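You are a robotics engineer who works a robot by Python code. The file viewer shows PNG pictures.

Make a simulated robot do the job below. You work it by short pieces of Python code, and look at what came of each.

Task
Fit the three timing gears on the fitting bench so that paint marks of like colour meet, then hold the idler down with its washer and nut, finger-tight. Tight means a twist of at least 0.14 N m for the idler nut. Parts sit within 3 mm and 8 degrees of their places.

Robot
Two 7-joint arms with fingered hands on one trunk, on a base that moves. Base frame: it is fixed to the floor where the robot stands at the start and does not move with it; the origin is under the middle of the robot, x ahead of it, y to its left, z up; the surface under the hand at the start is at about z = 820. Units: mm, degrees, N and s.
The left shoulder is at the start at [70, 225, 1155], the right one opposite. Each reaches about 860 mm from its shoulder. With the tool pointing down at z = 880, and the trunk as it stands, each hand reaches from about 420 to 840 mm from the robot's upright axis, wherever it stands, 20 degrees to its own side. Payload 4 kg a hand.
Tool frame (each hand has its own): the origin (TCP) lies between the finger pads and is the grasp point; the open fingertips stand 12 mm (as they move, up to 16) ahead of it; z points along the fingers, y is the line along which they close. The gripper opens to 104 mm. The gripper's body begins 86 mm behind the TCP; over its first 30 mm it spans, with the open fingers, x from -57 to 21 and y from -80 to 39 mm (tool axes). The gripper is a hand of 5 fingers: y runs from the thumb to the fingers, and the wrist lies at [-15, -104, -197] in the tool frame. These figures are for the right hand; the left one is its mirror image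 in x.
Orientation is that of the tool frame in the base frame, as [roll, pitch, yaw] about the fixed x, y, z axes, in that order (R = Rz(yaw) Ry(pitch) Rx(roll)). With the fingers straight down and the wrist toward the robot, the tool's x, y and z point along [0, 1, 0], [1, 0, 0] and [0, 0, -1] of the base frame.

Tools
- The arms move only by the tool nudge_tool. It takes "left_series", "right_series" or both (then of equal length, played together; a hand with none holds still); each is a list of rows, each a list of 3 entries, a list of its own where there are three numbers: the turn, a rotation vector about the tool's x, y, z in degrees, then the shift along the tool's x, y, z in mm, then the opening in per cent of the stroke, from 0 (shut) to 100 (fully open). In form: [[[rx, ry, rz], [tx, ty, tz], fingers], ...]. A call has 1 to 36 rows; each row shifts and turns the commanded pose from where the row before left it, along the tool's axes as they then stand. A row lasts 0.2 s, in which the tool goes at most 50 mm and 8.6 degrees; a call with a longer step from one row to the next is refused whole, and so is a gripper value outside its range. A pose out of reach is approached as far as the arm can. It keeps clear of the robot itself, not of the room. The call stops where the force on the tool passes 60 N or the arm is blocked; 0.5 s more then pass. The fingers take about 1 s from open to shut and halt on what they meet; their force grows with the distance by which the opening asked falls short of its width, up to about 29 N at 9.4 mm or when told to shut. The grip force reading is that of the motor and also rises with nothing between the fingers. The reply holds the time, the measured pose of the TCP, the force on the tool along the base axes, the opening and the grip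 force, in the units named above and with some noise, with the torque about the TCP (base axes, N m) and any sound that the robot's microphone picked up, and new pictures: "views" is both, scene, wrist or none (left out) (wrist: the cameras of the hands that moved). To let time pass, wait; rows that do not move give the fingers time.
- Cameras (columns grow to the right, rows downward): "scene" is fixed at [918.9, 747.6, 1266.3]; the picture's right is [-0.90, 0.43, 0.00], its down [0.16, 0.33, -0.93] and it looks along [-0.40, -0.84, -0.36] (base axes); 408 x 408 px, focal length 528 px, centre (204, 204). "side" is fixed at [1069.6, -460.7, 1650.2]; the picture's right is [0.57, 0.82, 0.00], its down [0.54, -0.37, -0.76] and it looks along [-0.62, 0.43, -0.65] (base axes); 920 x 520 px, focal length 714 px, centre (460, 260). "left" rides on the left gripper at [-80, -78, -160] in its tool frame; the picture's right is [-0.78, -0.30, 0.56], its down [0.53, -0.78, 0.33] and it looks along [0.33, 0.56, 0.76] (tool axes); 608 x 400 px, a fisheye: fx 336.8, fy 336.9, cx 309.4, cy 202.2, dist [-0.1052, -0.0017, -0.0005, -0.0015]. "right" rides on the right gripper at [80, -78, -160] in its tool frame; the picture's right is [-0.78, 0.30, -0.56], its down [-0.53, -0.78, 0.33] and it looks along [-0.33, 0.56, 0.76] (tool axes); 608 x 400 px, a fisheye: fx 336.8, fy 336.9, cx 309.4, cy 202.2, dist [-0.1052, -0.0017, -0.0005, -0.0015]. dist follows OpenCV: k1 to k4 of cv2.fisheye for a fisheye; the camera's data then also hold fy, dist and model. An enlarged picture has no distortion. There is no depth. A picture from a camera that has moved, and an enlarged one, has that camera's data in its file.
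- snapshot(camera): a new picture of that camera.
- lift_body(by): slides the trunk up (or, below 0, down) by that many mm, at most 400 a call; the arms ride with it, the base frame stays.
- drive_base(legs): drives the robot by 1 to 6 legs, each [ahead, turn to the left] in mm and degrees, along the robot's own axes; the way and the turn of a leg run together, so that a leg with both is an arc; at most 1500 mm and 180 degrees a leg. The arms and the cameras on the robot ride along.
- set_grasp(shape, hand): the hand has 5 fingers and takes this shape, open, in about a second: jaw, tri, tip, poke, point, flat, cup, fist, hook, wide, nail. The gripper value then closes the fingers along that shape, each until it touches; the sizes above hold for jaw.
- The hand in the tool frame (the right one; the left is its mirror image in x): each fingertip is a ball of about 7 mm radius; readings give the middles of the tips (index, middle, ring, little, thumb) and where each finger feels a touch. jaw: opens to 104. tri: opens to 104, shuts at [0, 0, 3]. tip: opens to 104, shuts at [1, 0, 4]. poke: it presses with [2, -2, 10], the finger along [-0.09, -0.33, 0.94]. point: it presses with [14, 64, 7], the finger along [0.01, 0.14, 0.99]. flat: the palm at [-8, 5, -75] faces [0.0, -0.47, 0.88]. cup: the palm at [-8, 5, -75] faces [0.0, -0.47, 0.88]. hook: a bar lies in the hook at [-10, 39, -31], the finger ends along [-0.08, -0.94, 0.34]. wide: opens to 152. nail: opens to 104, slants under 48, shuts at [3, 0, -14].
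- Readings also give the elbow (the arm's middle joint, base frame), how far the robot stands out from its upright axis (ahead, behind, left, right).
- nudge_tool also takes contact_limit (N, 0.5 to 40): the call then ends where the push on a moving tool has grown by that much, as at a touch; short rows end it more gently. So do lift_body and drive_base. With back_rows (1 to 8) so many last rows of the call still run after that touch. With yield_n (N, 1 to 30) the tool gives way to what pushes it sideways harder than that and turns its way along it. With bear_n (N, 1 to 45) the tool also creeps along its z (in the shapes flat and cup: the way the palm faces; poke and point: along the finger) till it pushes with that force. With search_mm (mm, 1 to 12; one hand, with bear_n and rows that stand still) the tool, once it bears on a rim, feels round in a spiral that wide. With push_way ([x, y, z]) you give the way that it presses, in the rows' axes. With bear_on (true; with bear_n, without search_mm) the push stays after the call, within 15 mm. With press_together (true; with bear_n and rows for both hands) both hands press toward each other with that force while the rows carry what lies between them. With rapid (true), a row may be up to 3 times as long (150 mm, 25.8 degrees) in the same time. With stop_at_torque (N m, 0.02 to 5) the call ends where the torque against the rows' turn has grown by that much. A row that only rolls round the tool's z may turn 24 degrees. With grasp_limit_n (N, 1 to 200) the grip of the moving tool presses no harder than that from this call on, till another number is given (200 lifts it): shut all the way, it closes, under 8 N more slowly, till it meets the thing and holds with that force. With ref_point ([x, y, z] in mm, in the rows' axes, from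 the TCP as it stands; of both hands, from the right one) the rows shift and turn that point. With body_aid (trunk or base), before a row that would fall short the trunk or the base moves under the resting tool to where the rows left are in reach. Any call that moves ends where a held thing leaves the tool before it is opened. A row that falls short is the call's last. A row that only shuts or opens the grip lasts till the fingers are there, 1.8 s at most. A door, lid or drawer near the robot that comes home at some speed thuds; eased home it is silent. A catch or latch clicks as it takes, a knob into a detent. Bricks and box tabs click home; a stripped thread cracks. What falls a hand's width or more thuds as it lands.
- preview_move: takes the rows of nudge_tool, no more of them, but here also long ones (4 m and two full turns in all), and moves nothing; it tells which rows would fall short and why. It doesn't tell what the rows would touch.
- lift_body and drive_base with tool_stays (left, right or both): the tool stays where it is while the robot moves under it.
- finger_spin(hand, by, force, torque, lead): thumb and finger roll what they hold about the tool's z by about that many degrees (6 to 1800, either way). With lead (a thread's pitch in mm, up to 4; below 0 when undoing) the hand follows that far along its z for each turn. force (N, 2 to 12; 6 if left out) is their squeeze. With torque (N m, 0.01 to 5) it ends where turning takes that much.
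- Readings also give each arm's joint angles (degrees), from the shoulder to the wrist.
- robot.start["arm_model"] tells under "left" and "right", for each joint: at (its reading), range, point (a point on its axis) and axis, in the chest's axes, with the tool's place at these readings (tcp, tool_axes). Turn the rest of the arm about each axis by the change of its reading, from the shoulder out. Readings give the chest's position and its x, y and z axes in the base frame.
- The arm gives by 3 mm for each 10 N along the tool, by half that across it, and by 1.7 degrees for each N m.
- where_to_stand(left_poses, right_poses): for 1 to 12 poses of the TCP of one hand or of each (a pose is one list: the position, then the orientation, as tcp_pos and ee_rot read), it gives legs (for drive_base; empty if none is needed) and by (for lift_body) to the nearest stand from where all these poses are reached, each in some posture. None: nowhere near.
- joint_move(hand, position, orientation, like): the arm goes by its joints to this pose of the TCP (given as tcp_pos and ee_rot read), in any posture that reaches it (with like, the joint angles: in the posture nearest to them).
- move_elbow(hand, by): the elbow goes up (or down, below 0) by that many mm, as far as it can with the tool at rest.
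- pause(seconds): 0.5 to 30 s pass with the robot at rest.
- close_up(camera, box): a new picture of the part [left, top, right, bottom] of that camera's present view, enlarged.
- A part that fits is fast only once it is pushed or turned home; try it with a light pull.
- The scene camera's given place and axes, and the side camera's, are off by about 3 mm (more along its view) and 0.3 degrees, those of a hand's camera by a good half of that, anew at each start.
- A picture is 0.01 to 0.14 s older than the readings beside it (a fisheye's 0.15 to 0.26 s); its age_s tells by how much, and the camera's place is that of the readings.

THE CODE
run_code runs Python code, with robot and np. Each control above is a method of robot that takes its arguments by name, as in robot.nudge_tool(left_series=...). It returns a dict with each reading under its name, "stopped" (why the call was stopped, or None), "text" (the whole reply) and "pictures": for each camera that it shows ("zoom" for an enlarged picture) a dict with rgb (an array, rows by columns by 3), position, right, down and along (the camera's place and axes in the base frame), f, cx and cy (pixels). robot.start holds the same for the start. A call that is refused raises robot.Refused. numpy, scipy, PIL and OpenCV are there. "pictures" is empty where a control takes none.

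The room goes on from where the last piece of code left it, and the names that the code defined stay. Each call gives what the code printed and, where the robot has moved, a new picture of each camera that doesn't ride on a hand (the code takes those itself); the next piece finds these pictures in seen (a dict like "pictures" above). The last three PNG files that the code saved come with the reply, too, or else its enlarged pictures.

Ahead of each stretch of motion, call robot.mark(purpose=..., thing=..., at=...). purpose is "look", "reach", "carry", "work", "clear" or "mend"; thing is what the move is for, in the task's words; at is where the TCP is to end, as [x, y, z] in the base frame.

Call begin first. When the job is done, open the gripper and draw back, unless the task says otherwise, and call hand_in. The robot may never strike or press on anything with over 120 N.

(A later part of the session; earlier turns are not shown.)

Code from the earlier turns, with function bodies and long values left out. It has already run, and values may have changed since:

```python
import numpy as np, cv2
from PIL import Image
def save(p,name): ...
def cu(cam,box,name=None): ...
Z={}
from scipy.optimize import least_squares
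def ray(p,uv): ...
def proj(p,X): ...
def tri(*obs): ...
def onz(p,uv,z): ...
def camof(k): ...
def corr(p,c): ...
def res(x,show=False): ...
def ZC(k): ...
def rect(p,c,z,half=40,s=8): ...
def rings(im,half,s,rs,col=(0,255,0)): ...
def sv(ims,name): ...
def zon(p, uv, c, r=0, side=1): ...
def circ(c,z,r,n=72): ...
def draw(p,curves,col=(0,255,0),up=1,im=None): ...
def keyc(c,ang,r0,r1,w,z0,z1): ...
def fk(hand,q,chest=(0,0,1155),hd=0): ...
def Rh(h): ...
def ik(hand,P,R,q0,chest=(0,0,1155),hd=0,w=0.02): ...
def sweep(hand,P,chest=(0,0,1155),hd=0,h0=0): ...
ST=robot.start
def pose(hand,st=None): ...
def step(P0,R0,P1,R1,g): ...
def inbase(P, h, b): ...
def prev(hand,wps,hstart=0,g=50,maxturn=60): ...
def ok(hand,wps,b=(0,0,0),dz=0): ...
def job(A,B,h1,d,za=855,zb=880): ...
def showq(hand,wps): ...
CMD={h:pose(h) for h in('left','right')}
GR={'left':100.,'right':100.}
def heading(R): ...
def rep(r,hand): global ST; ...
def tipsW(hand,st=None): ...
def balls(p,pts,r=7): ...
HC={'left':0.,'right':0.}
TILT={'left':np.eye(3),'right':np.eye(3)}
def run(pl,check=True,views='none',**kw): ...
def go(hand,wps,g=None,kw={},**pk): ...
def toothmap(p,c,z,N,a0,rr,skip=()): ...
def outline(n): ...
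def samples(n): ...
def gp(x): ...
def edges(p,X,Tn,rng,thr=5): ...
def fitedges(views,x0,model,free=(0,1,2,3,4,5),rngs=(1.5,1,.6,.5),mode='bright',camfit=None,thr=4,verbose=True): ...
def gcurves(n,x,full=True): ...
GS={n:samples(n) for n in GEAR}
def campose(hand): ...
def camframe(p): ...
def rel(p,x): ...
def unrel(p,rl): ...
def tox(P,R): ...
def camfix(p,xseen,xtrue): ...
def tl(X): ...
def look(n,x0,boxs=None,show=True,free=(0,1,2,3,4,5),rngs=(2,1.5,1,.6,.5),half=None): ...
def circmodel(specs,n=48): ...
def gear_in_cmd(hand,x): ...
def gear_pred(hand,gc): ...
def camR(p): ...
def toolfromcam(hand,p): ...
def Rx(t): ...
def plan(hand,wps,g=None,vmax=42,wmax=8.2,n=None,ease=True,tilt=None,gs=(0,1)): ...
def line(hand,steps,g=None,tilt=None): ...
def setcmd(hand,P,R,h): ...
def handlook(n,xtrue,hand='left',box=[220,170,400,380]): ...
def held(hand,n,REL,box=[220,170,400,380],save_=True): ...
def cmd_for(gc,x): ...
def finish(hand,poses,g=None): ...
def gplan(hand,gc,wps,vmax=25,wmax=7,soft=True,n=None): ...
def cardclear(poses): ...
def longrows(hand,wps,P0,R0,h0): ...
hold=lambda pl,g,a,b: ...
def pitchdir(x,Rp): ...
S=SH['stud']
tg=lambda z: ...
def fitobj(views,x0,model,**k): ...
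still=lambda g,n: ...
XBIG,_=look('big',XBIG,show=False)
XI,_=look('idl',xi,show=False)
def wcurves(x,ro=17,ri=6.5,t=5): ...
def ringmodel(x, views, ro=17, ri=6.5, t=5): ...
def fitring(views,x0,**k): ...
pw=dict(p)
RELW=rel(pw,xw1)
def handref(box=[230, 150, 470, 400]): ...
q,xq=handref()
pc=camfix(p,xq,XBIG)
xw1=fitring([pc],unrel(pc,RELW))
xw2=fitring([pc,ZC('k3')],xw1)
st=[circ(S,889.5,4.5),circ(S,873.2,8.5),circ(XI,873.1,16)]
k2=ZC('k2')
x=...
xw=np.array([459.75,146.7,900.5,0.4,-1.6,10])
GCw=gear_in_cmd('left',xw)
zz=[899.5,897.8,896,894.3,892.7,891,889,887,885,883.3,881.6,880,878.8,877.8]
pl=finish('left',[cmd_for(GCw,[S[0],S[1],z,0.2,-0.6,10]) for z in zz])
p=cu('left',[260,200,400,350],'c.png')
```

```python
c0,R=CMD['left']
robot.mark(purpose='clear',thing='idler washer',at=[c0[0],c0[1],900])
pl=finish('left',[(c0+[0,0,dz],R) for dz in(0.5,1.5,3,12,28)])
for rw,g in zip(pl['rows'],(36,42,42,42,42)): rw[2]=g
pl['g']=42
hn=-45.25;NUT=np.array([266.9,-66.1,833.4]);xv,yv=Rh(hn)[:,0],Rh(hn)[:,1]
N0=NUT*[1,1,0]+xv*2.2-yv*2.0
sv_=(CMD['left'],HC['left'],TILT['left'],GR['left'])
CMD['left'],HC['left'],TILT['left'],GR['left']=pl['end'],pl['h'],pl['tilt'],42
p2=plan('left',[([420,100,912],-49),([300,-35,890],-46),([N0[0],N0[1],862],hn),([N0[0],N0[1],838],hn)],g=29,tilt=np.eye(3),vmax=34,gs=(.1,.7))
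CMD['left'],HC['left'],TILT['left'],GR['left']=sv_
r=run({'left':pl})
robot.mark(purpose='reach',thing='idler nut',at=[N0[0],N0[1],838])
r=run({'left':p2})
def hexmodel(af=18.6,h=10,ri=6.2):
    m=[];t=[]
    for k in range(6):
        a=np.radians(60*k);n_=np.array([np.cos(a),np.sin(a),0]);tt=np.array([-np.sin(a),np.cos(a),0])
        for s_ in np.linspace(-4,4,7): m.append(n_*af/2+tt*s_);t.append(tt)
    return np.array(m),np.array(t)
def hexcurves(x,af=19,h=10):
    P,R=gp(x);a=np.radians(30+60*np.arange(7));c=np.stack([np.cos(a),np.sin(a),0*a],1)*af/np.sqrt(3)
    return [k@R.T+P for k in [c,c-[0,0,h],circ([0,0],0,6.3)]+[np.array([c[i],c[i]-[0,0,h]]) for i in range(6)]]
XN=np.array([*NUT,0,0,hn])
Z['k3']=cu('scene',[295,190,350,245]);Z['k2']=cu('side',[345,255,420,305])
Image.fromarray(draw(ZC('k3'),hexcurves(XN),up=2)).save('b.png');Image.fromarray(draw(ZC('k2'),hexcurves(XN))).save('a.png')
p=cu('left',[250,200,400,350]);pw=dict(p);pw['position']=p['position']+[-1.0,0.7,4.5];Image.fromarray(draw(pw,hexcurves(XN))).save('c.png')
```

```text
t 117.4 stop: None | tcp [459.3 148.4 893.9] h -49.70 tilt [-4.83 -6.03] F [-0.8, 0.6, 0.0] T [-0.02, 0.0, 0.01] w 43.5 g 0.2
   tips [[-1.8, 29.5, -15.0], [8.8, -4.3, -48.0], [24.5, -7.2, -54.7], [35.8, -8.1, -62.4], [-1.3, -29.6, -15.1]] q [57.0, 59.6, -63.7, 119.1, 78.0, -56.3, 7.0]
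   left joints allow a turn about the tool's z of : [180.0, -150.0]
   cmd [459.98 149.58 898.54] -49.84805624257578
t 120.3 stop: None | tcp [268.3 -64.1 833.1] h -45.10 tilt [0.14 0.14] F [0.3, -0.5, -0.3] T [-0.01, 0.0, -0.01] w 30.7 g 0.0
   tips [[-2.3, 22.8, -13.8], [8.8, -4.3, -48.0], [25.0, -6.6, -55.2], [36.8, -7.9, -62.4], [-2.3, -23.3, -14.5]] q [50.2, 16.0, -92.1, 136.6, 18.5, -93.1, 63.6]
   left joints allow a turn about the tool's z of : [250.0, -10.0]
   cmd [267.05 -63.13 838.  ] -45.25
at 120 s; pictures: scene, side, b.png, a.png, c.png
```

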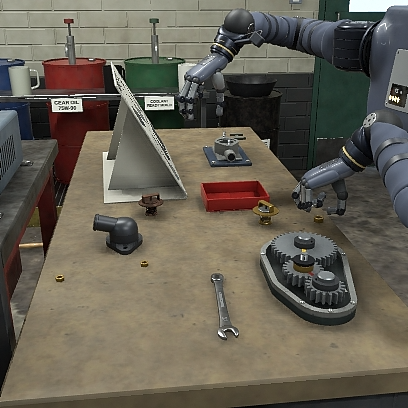

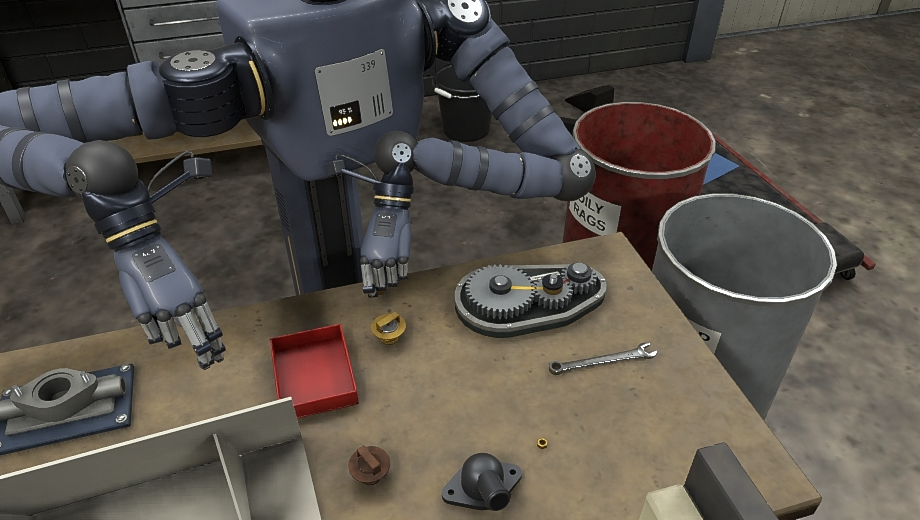

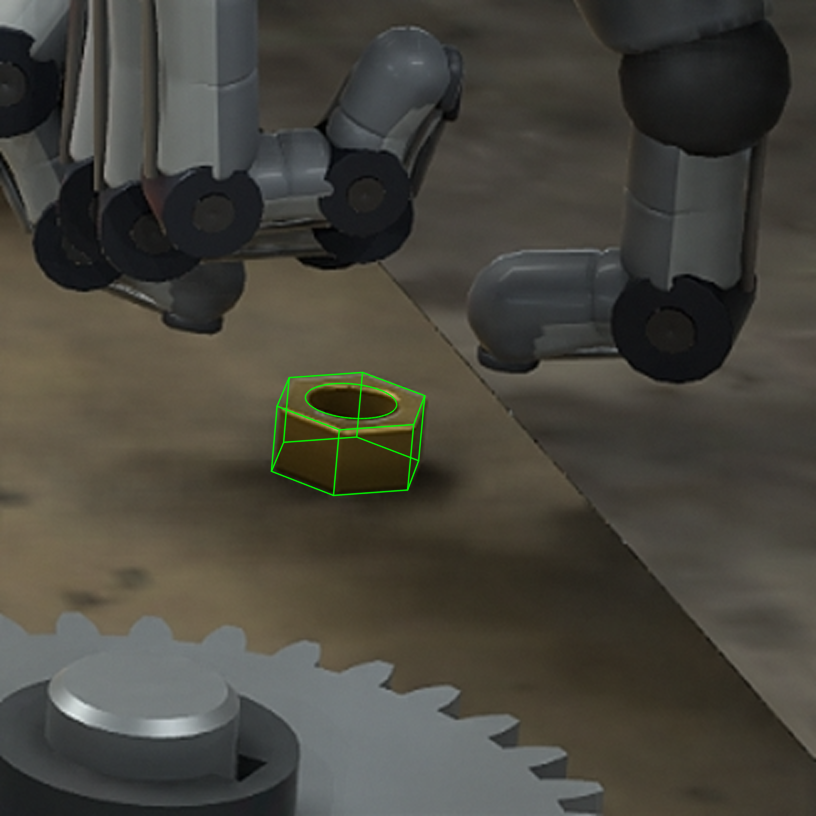

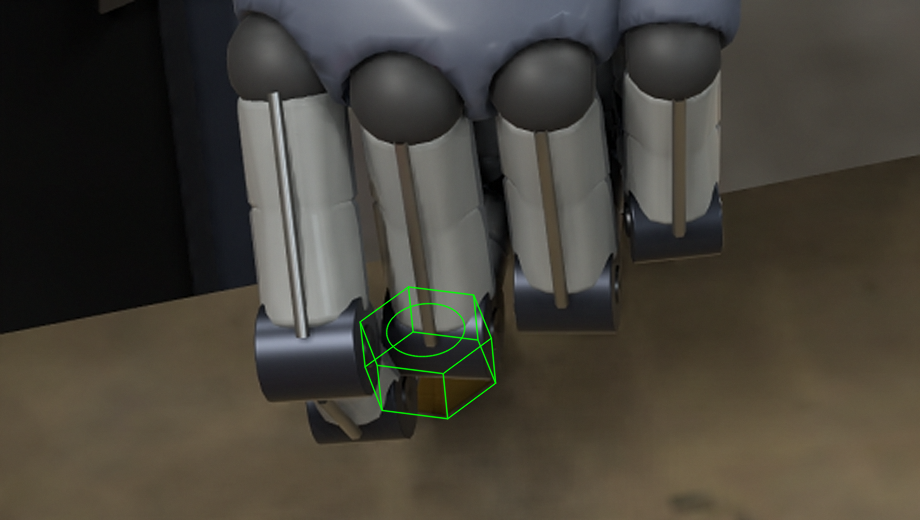

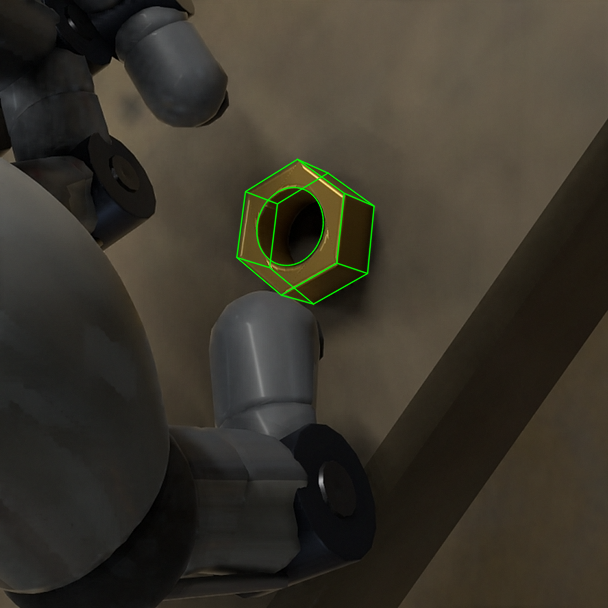

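```python
ds=[]
for nm,obs in(('thumb',((ZC('k3'),(262.5,152.5)),(pw,(264,346)))),('index',((ZC('k3'),(99.5,142.5)),(pw,(184,84))))):
    X,e=tri(*obs);d=X-NUT;ds.append(d);print(nm,X,e,'x %.1f y %.1f'%(d@xv,d@yv))
m=np.mean(ds,0);N1=N0-xv*(m@xv)-yv*(m@yv-0.3);print(N1)
assert np.linalg.norm(N1-N0)<4
robot.mark(purpose='reach',thing='idler nut',at=[N1[0],N1[1],817.5])
r=run({'left':line('left',[([N1[0],N1[1],z],hn) for z in(834,829,824.5,821)])},contact_limit=3)
z0=ST['left_tcp_pos'][2]
if not r['stopped']:
    r=robot.nudge_tool(left_series=still(29,5),bear_n=3);rep(r,'left')
    r=robot.nudge_tool(left_series=still(0,2),bear_n=3,grasp_limit_n=5);rep(r,'left');GR['left']=0.
    P,R=CMD['left'];CMD['left']=(np.array([P[0],P[1],821+ST['left_tcp_pos'][2]-z0-0.8]),R)
Z['k3']=cu('scene',[298,198,343,243]);Image.fromarray(draw(ZC('k3'),hexcurves(XN),up=2)).save('b.png')
p=cu('left',[250,200,400,350],'c.png')
```

```text
thumb [251.98 -49.19 851.7 ] [0.17, 0.17] x 1.3 y -22.5
index [284.18 -81.23 848.92] [0.85, 0.85] x 1.6 y 22.9
[266.08 -64.24  -0.  ]
t 121.4 stop: None | tcp [267.9 -66.4 815.1] h -45.10 tilt [0.07 0.35] F [-0.5, -0.1, 0.5] T [0.02, -0.01, -0.01] w 30.7 g 0.0
   tips [[-2.3, 22.8, -13.8], [8.8, -4.3, -48.0], [25.0, -6.6, -55.2], [36.8, -7.9, -62.4], [-2.3, -23.3, -14.5]] q [49.6, 16.5, -94.5, 134.8, 16.2, -90.5, 64.2]
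   left joints allow a turn about the tool's z of : [240.0, -10.0]
   cmd [266.08 -64.24 821.  ] -45.25
t 122.6 stop: None | tcp [267.5 -67.  812.5] h -45.10 tilt [0.21 0.07] F [-0.1, -0.1, 2.9] T [-0.05, 0.0, 0.02] w 31.2 g 0.0
   tips [[-2.3, 22.8, -13.8], [8.8, -4.3, -48.0], [25.0, -6.6, -55.2], [36.8, -7.9, -62.4], [-2.3, -23.3, -14.5]] q [49.3, 16.7, -94.8, 134.5, 15.7, -90.0, 64.3]
   left_mean force : [0.19, -0.1, 1.21]
   left_touch : [[-6.5, 18.1, -7.0], None, None, None, [-1.7, -23.0, -6.9]]
   right_mean force : [-0.05, -0.14, -0.12]
   left joints allow a turn about the tool's z of : [230.0, -10.0]
t 123.5 stop: None | tcp [267.3 -67.4 812.6] h -45.00 tilt [ 0.35 -0.07] F [0.4, 0.0, 4.9] T [-0.05, 0.03, 0.01] w 18.0 g 2.8
   tips [[-3.0, 13.6, -14.4], [8.8, -4.3, -48.0], [25.0, -6.6, -55.2], [36.8, -7.9, -62.4], [-2.0, -17.7, -14.6]] q [49.3, 16.7, -94.8, 134.5, 15.6, -90.0, 64.3]
   left_mean force : [0.58, -0.43, 3.39]
   left_touch : [[-4.7, 13.6, -9.2], None, None, None, [-2.2, -11.8, -12.3]]
   right_mean force : [0.06, 0.27, 0.37]
   left joints allow a turn about the tool's z of : [230.0, -10.0]
at 124 s; pictures: scene, side, b.png, c.png
```

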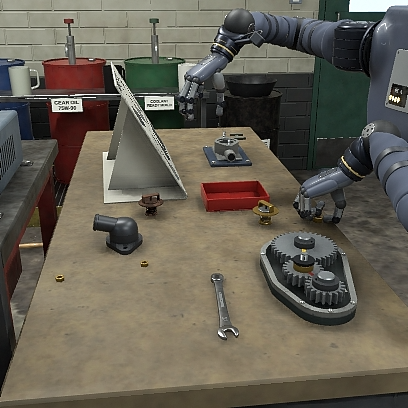

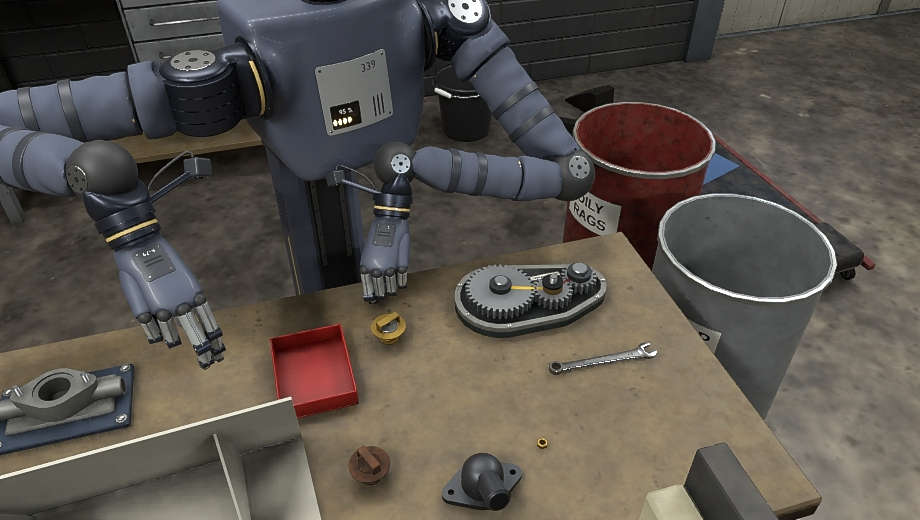

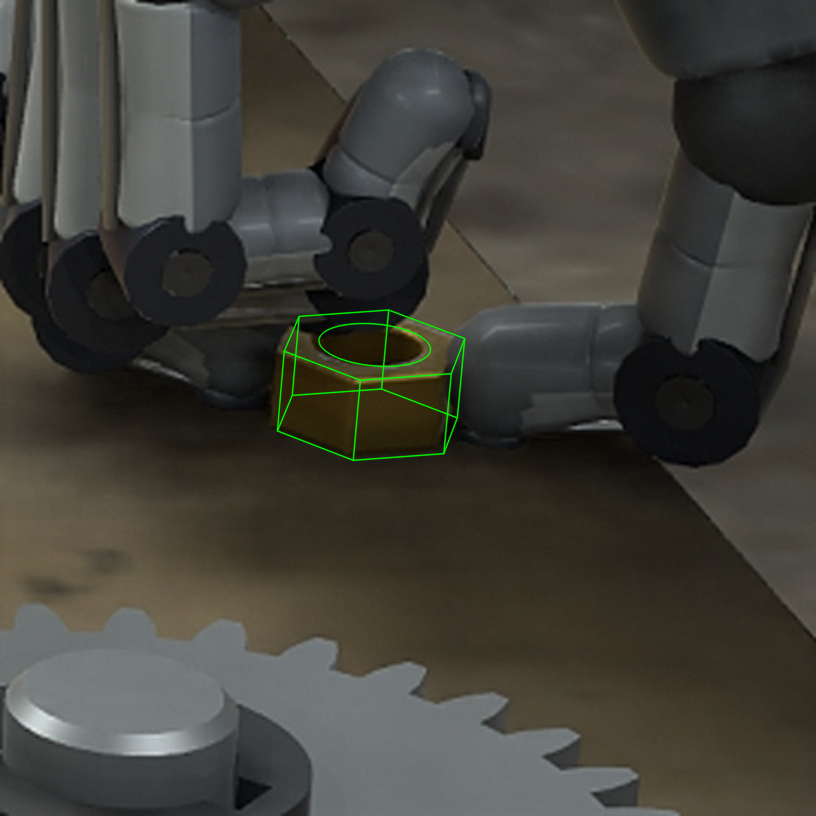

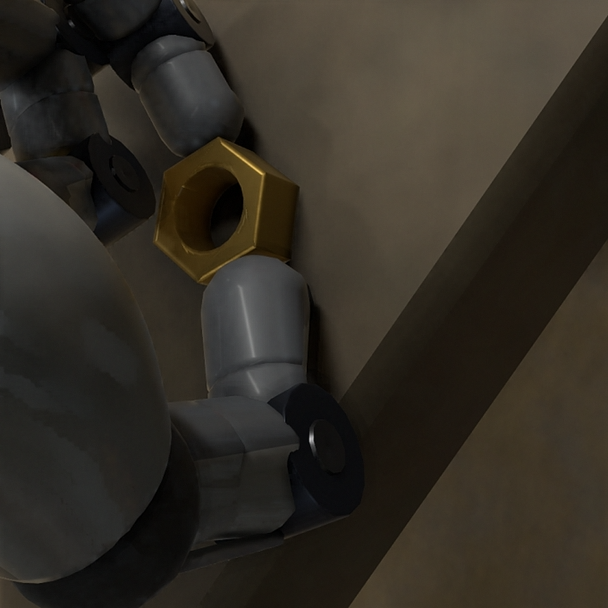

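```python
c0=CMD['left'][0]
robot.mark(purpose='carry',thing='idler nut',at=[c0[0],c0[1],c0[2]+24])
r=run({'left':line('left',[(c0+[0,0,dz],hn) for dz in(1,8,16,24)])})
Z['k3']=cu('scene',[298,188,343,233]);p=cu('left',[270,220,380,330]);pw=dict(p);pw['position']=p['position']+[-1.0,0.7,4.5]
xg=XN+[.4,-.4,22.5,0,0,0]
Image.fromarray(draw(ZC('k3'),[],up=2)).save('b.png');save(p,'c.png')
```

```text
t 124.8 stop: None | tcp [266.7 -66.9 835.5] h -45.10 tilt [0.14 0.14] F [0.4, 0.3, 0.5] T [0.01, 0.02, 0.0] w 14.0 g 5.1
   tips [[-3.0, 13.6, -14.4], [9.1, -3.4, -56.4], [25.4, -6.3, -63.1], [35.8, -6.3, -68.5], [-3.0, -15.8, -14.6]] q [50.6, 15.2, -92.0, 136.6, 19.0, -93.8, 64.0]
   left_touch : [[-2.4, 8.8, -11.7], None, None, None, [-1.4, -10.1, -14.7]]
   left joints allow a turn about the tool's z of : [250.0, -10.0]
   cmd [266.08 -64.24 841.7 ] -45.25
at 125 s; pictures: scene, side, b.png, c.png
```

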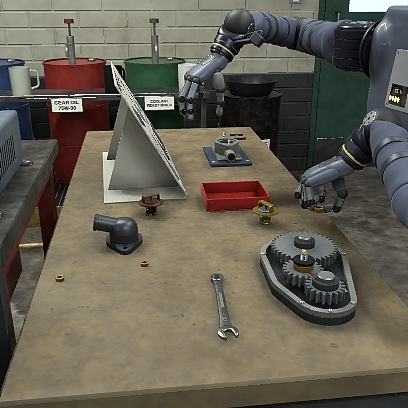

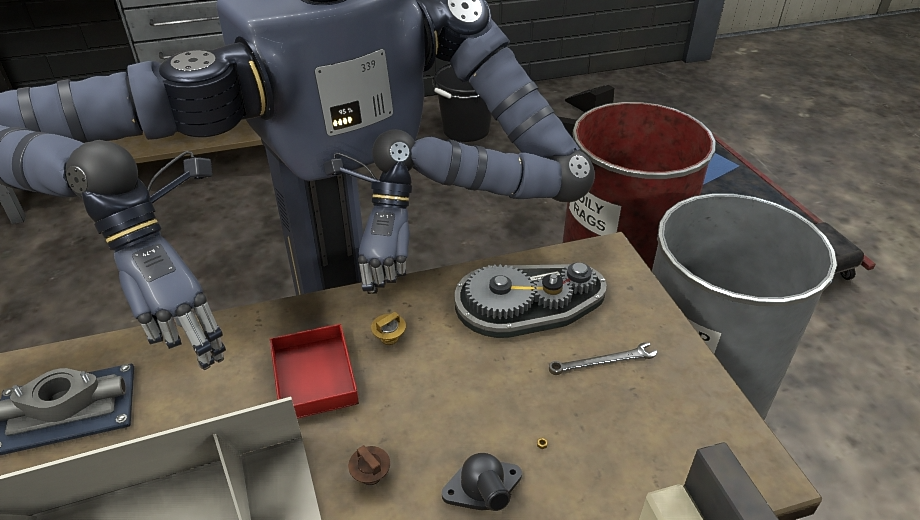

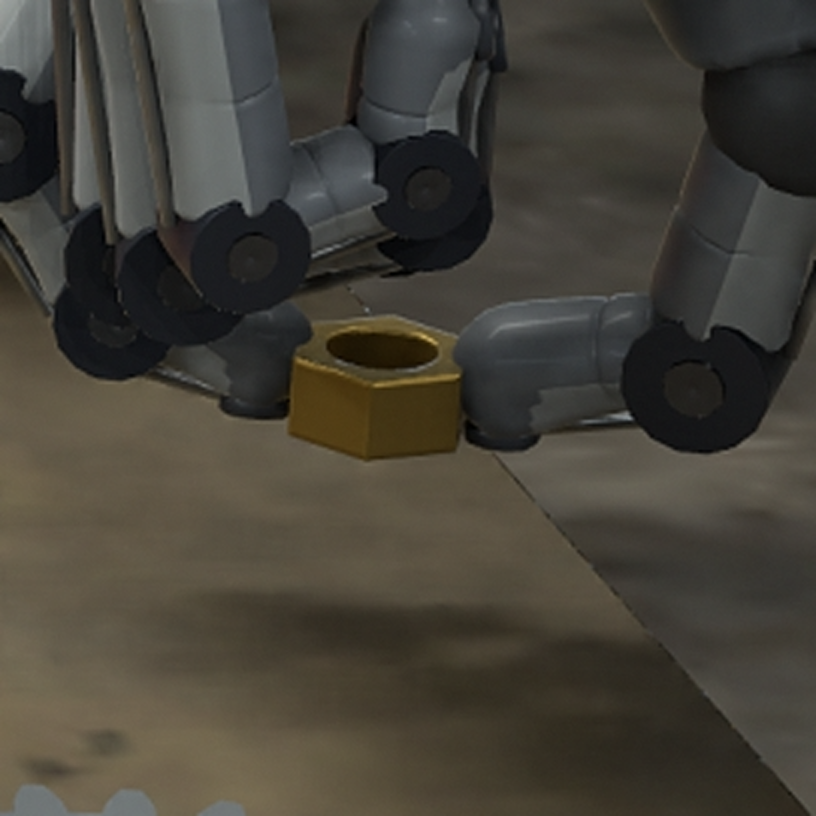

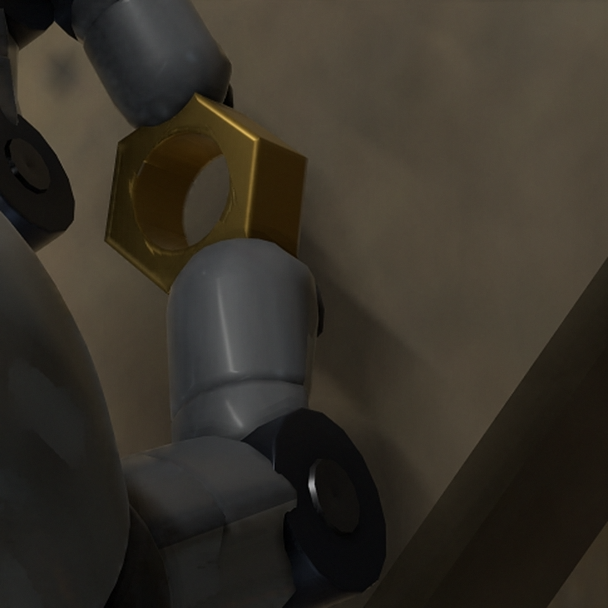

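```python
def hexpts(x,af=18.8,h=10):
    P,R=gp(x);a=np.radians(30+60*np.arange(6));c=np.stack([np.cos(a),np.sin(a),0*a],1)*af/np.sqrt(3)
    return np.vstack([c,c-[0,0,h]])@R.T+P
def fithex(obs,x0,sig=1.0):
    # obs: list of (picture, picks, movable)
    x=np.r_[x0,0,0,0].astype(float)
    for it in range(3):
        idx=[]
        for p,pk,mv in obs:
            uv=proj(p,hexpts(x[:6])-(x[6:] if mv else 0));pk=np.array(pk,float)
            off=np.zeros(2)
            for j in range(3):
                I=np.argmin(np.linalg.norm(uv[None]+off-pk[:,None],axis=2),1);off=(pk-uv[I]).mean(0)
            idx.append(I)
        def f(v):
            out=[v[6:]/sig*.15]
            for (p,pk,mv),I in zip(obs,idx):
                pm=p['f']/((v[:3]-p['position'])@p['along']);out.append(((proj(p,hexpts(v[:6])[I]-(v[6:] if mv else 0))-pk)/pm).ravel())
            return np.concatenate(out)
        so=least_squares(f,x,loss='soft_l1',f_scale=.2);x=so.x
    print('hex',x,'rms',np.sqrt(np.mean(so.fun**2)).round(3),idx);return x[:6],x[6:]
hp_=[(196,93),(258,139),(121,141),(105,240),(168,293),(307,157),(299,258)]
sp_=np.array([(294,353),(372,385),(458,376),(400,316),(289,433),(367,460),(456,451)])/2
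xn,off=fithex([(pw,hp_,True),(ZC('k3'),sp_,False)],xg)
pw2=dict(pw);pw2['position']=pw['position']+off
Image.fromarray(draw(pw2,hexcurves(xn))).save('c.png');Image.fromarray(draw(ZC('k3'),hexcurves(xn),up=2)).save('b.png')
RELN=rel(pw2,xn);GCn=gear_in_cmd('left',xn);print(GCn)
```

```text
hex [266.42 -67.66 855.13  -0.92   0.99 -44.68  -0.75   0.01   0.69] rms 0.218 [array([ 5,  4,  0,  1,  2, 10,  9]), array([0, 1, 2, 4, 6, 7, 8])]
(array([ -2.18,   2.67, -13.43]), array([[ 0.01,  1.  ,  0.02],
       [ 1.  , -0.01,  0.  ],
       [ 0.  ,  0.02, -1.  ]]))
at 125 s; pictures: c.png, b.png
```

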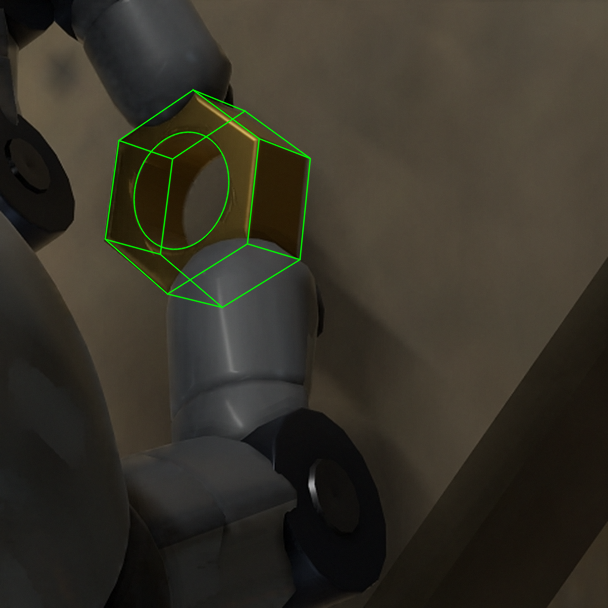

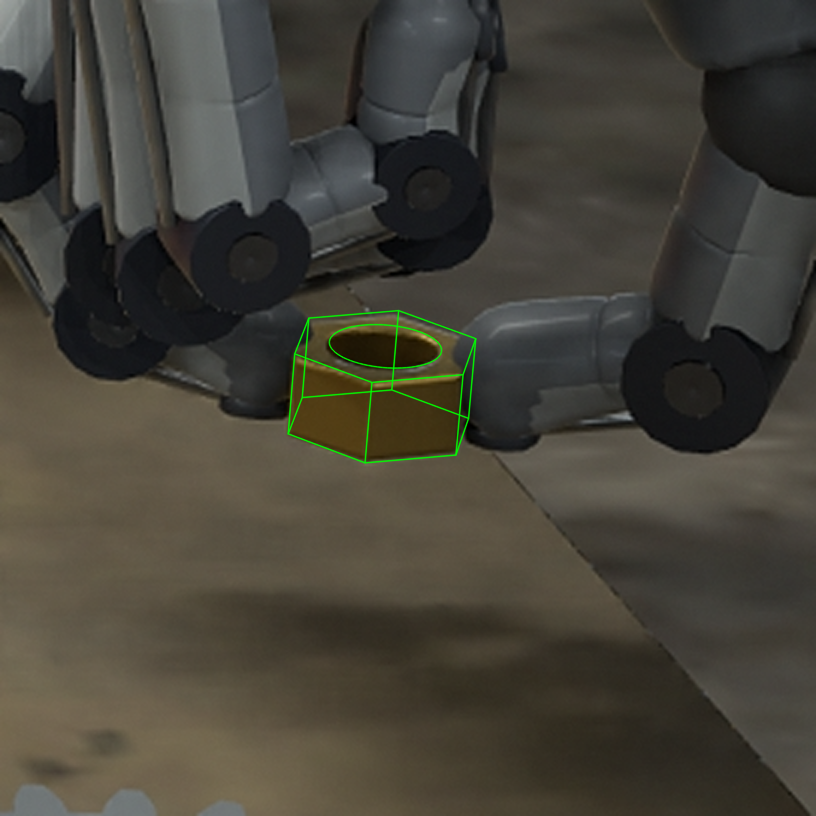

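```python
pl=gplan('left',GCn,[[280,-50,900,0,0,-44],[385,70,922,0,0,-42],[S[0]-3,S[1]-3,915,0,0,-40],[S[0],S[1],903.5,0,0,-40]],vmax=28,wmax=5)
print(len(pl['rows']))
robot.mark(purpose='carry',thing='idler nut',at=pl['end'][0].tolist())
r=run({'left':pl})
q=cu('left',[260,190,420,370]);xq=fitedges([q],XI+[1.5,0,-4.5,0,0,0],GS['idl'],rngs=(3,2,1.5,1,.6,.5))
q2,xq2=handref()
p=cu('left',[270,220,380,330]);pc=camfix(p,xq,XI);xe=unrel(pc,RELN);print('nut by hand cam / idler',xe,'/ big',unrel(camfix(p,xq2,XBIG),RELN))
Z['k3']=cu('scene',[283,228,328,273]);Z['k2']=cu('side',[522,250,590,300])
st=[circ(S,889.5,4.6),circ(S,878.2,17)]
Image.fromarray(draw(pc,hexcurves(xe)+st)).save('c.png');Image.fromarray(draw(ZC('k3'),hexcurves(xe)+st,up=2)).save('b.png');Image.fromarray(draw(ZC('k2'),hexcurves(xe)+st)).save('a.png')
```

```text
15
t 128.3 stop: None | tcp [459.  147.7 884. ] h -40.50 tilt [0.77 1.05] F [0.1, -1.0, 0.0] T [0.02, 0.02, 0.04] w 13.7 g 4.7
   tips [[-2.6, 14.0, -13.4], [8.8, -3.4, -57.1], [25.2, -5.1, -63.4], [36.6, -6.2, -69.2], [-1.4, -15.1, -14.8]] q [57.7, 57.8, -67.1, 126.4, 56.6, -62.6, 26.9]
   left_touch : [[-2.1, 9.4, -11.9], None, None, None, [-2.4, -9.4, -14.2]]
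   left joints allow a turn about the tool's z of : [200.0, -130.0]
   cmd [459.55 150.87 890.13] -40.573201487032094
fit [460.92 146.74 858.58  -0.02   0.15  90.76] n [130] med 0.046
fit [410.43  78.81 859.09  -0.31   0.39  52.57] n [170] med 0.036
nut by hand cam / idler [458.81 147.21 903.54  -0.17   0.17 -40.  ] / big [458.8  147.08 903.74   0.15  -0.07 -39.94]
at 128 s; pictures: scene, side, c.png, b.png, a.png
```

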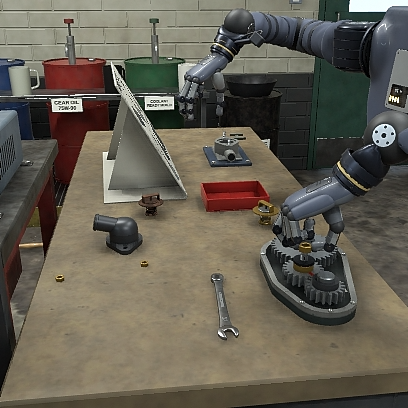

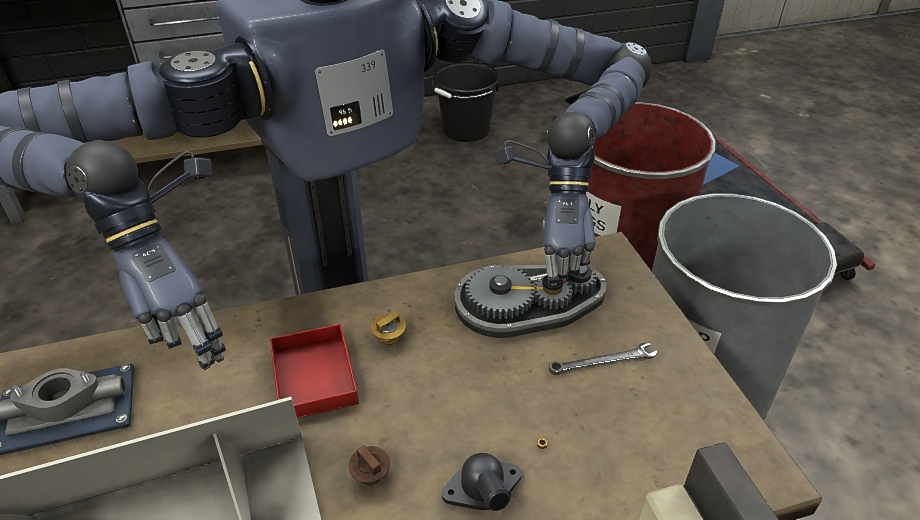

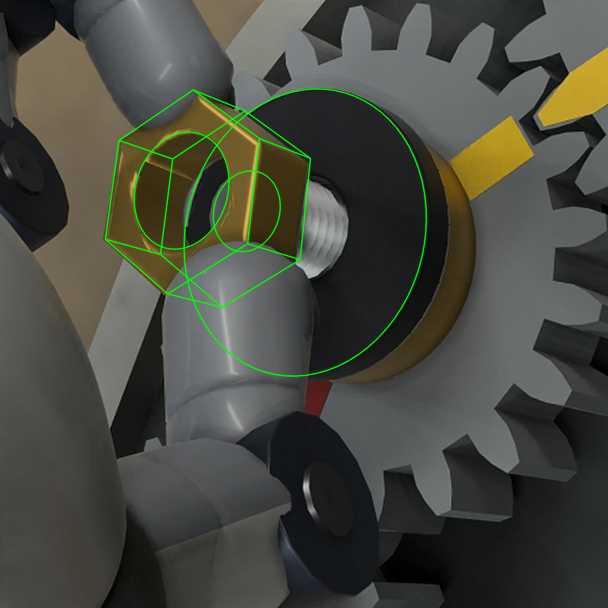

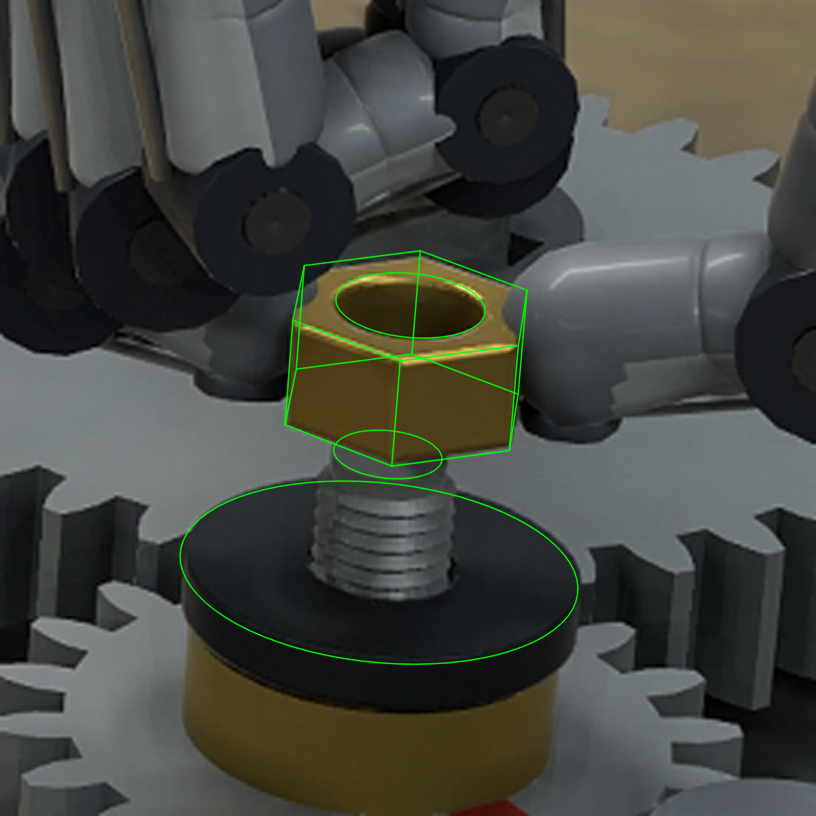

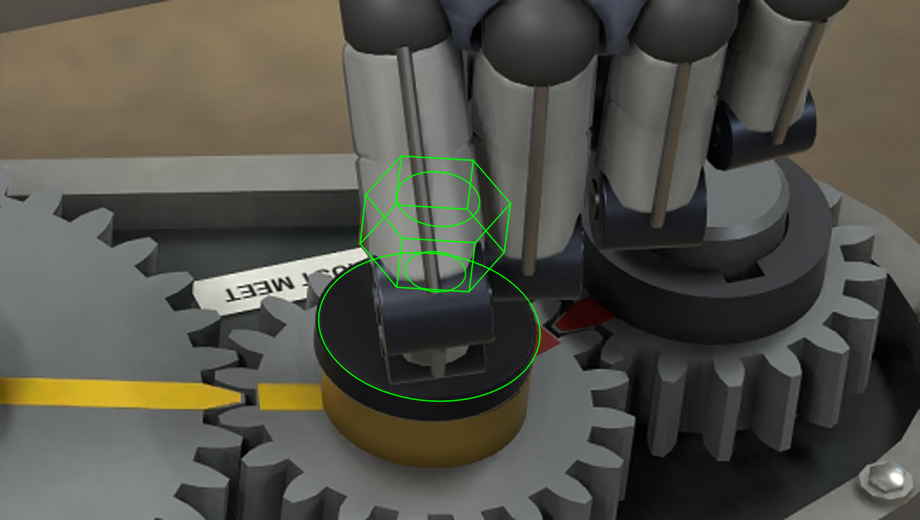

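```python
xe=np.array([458.8,147.15,903.55,0,0,-40]);GCn=gear_in_cmd('left',xe)
zz=[902.8,901.5,900.4,899.5,898.7,897.9,897.1,896.3,895.5,894.7,893.9]
pl=finish('left',[cmd_for(GCn,[S[0],S[1],z,0,0,-40]) for z in zz])
robot.mark(purpose='carry',thing='idler nut',at=cmd_for(GCn,[S[0],S[1],897,0,0,-40])[0].tolist())
r=run({'left':pl},contact_limit=2.5)
def nutlook(x=None,both=True):
    q=cu('left',[260,190,420,370]);xq=fitedges([q],XI+[1,-.5,-4.5,0,0,0],GS['idl'],rngs=(3,2,1.5,1,.6,.5))
    p=cu('left',[270,220,380,330]);pc=camfix(p,xq,XI);xe=unrel(pc,RELN) if x is None else x;print('nut if as held',unrel(pc,RELN))
    Z['k3']=cu('scene',[287,236,322,271]);Z['k2']=cu('side',[522,255,590,305]);Z['pc']=pc
    cv=hexcurves(xe) if both else []
    Image.fromarray(draw(pc,cv)).save('c.png');Image.fromarray(draw(ZC('k3'),cv,up=2)).save('b.png');Image.fromarray(draw(ZC('k2'),cv)).save('a.png')
nutlook()
```

```text
t 131.4 stop: stopped in row 11 (left hand): the force on the tool changed by as much as was asked; the commanded pose now lies on the row's line, as far along as the tool got | tcp [461.5 149.2 875.2] h -40.50 tilt [0.77 1.05] F [0.7, -0.2, 0.4] T [-0.01, -0.05, 0.0] w 13.6 g 5.1
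   tips [[-2.6, 14.0, -13.4], [8.8, -3.4, -57.1], [25.2, -5.1, -63.4], [36.6, -6.2, -69.2], [-1.4, -15.1, -14.8]] q [56.7, 57.7, -67.5, 125.7, 55.4, -61.5, 26.6]
   left_touch : [[-1.3, 8.4, -11.5], None, None, None, [-2.1, -10.4, -15.3]]
   left joints allow a turn about the tool's z of : [200.0, -130.0]
   stopped in row 11 (left hand) : the force on the tool changed by as much as was asked; the commanded pose now lies on the row's line, as far along as the tool got
   cmd [460.7  150.97 880.48] -40.573201487032094
fit [460.77 147.64 859.15   0.     0.27  90.71] n [133] med 0.027
nut if as held [460.34 147.28 893.6   -0.12   0.04 -40.  ]
at 131 s; pictures: scene, side, c.png, b.png, a.png
```

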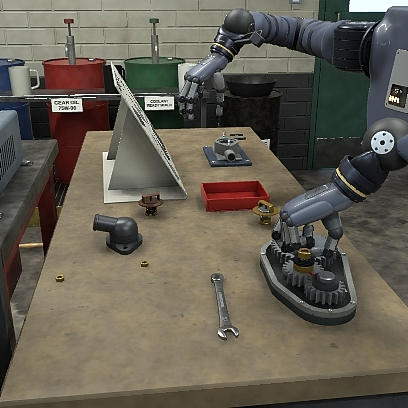

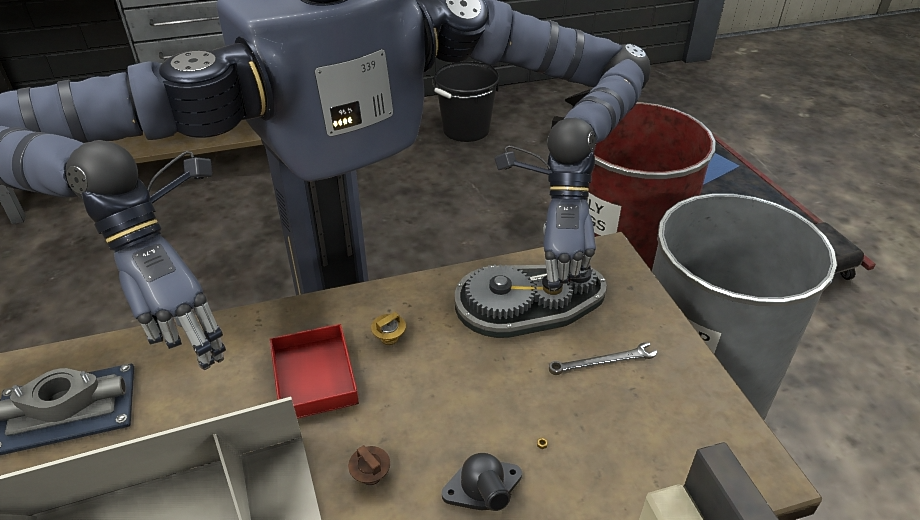

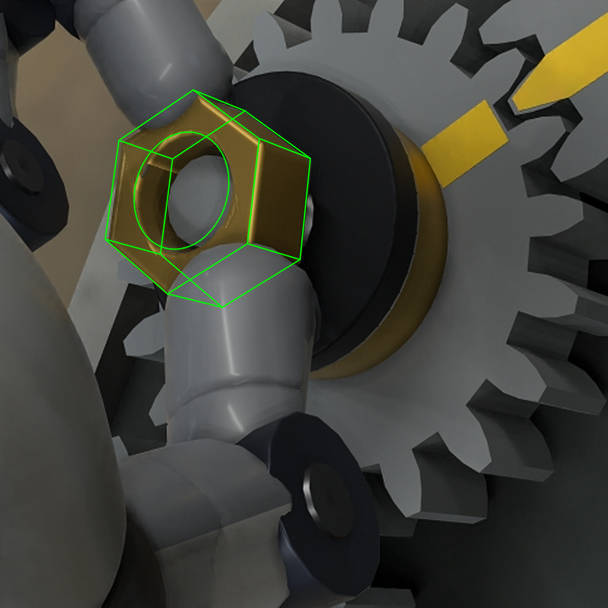

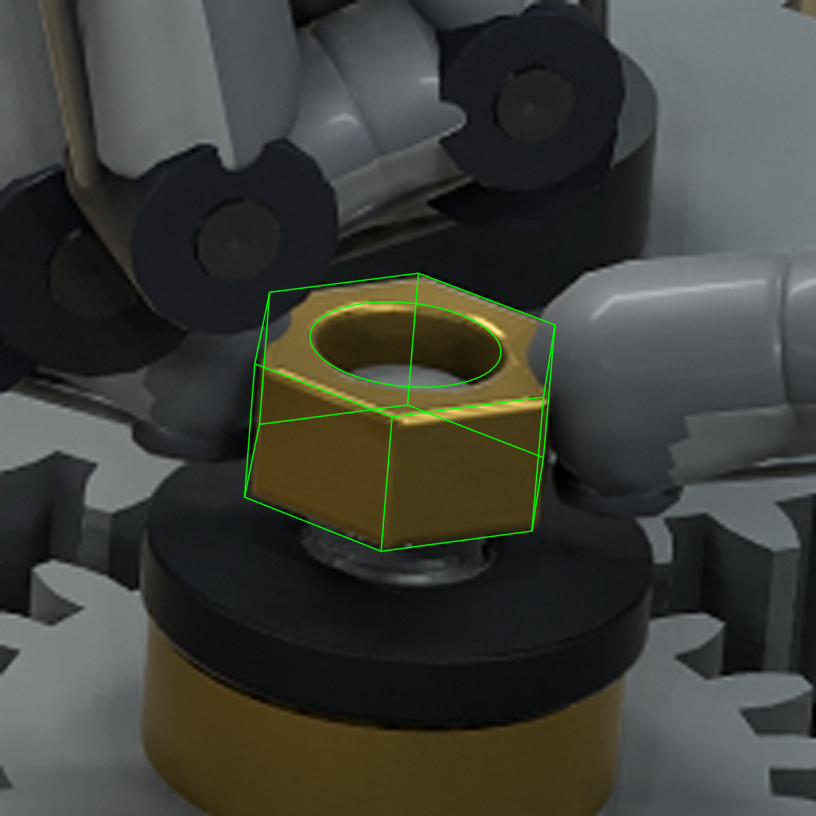

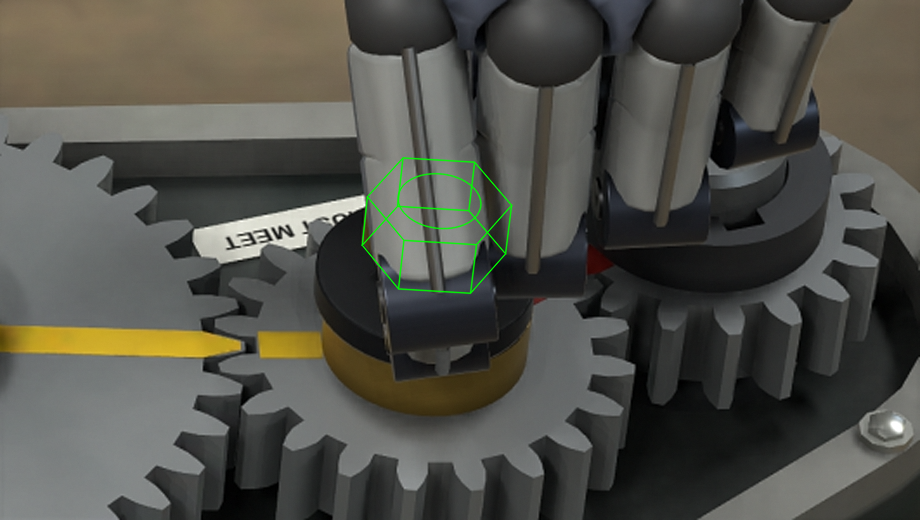

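```python
robot.mark(purpose='work',thing='idler nut',at=[460.7,151.0,878.7])
r=robot.finger_spin(hand='left',by=360,lead=1.75,force=6,torque=0.18);rep(r,'left');print(r['text'][-500:])
nutlook(both=False)
```

```text
t 157.7 stop: None | tcp [461.  150.1 872.5] h -40.40 tilt [0.77 1.05] F [-0.1, -0.2, -0.2] T [-0.03, 0.0, 0.01] w 22.6 g 0.1
   tips [[-2.3, 19.2, -14.2], [8.9, -4.1, -49.4], [25.3, -6.1, -57.0], [37.7, -7.6, -64.5], [-3.6, -19.3, -14.7]] q [56.5, 57.7, -67.6, 125.6, 55.3, -61.3, 26.5]
   fingers rolled : 360.0
   strokes : 13
_shape: tri
right_fingertips: [[9.8, 41.2, 5.1], [-9.0, 42.5, 4.0], [-25.1, -6.1, -55.8], [-35.4, -8.0, -62.7], [-0.2, -42.1, 2.4]]
right_joint angles: [88.3, 104.5, -78.4, 135.8, -100.3, 63.8, -150.1]
right_elbow: [6.4, -550.7, 1159.3]
trunk travel left (down, up): [-647.0, 293.0]
robot x, y, heading: [4.0, 1.3, 0.1]
stands out: [518.0, 270.0, 565.0, 618.0]
chest position: [0.3, 0.8, 1151.9]
chest axes: [[1.0, 0.0, -0.0001], [0.0, 1.0, 0.0], [0.0001, 0.0, 1.0]]
fingers rolled: 360.0
strokes: 13
fit [462.47 148.12 860.93  -0.05   0.17  90.84] n [135] med 0.026
nut if as held [460.53 147.81 891.82  -0.1    0.04 -39.98]
at 158 s; pictures: scene, side, c.png, b.png, a.png
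```

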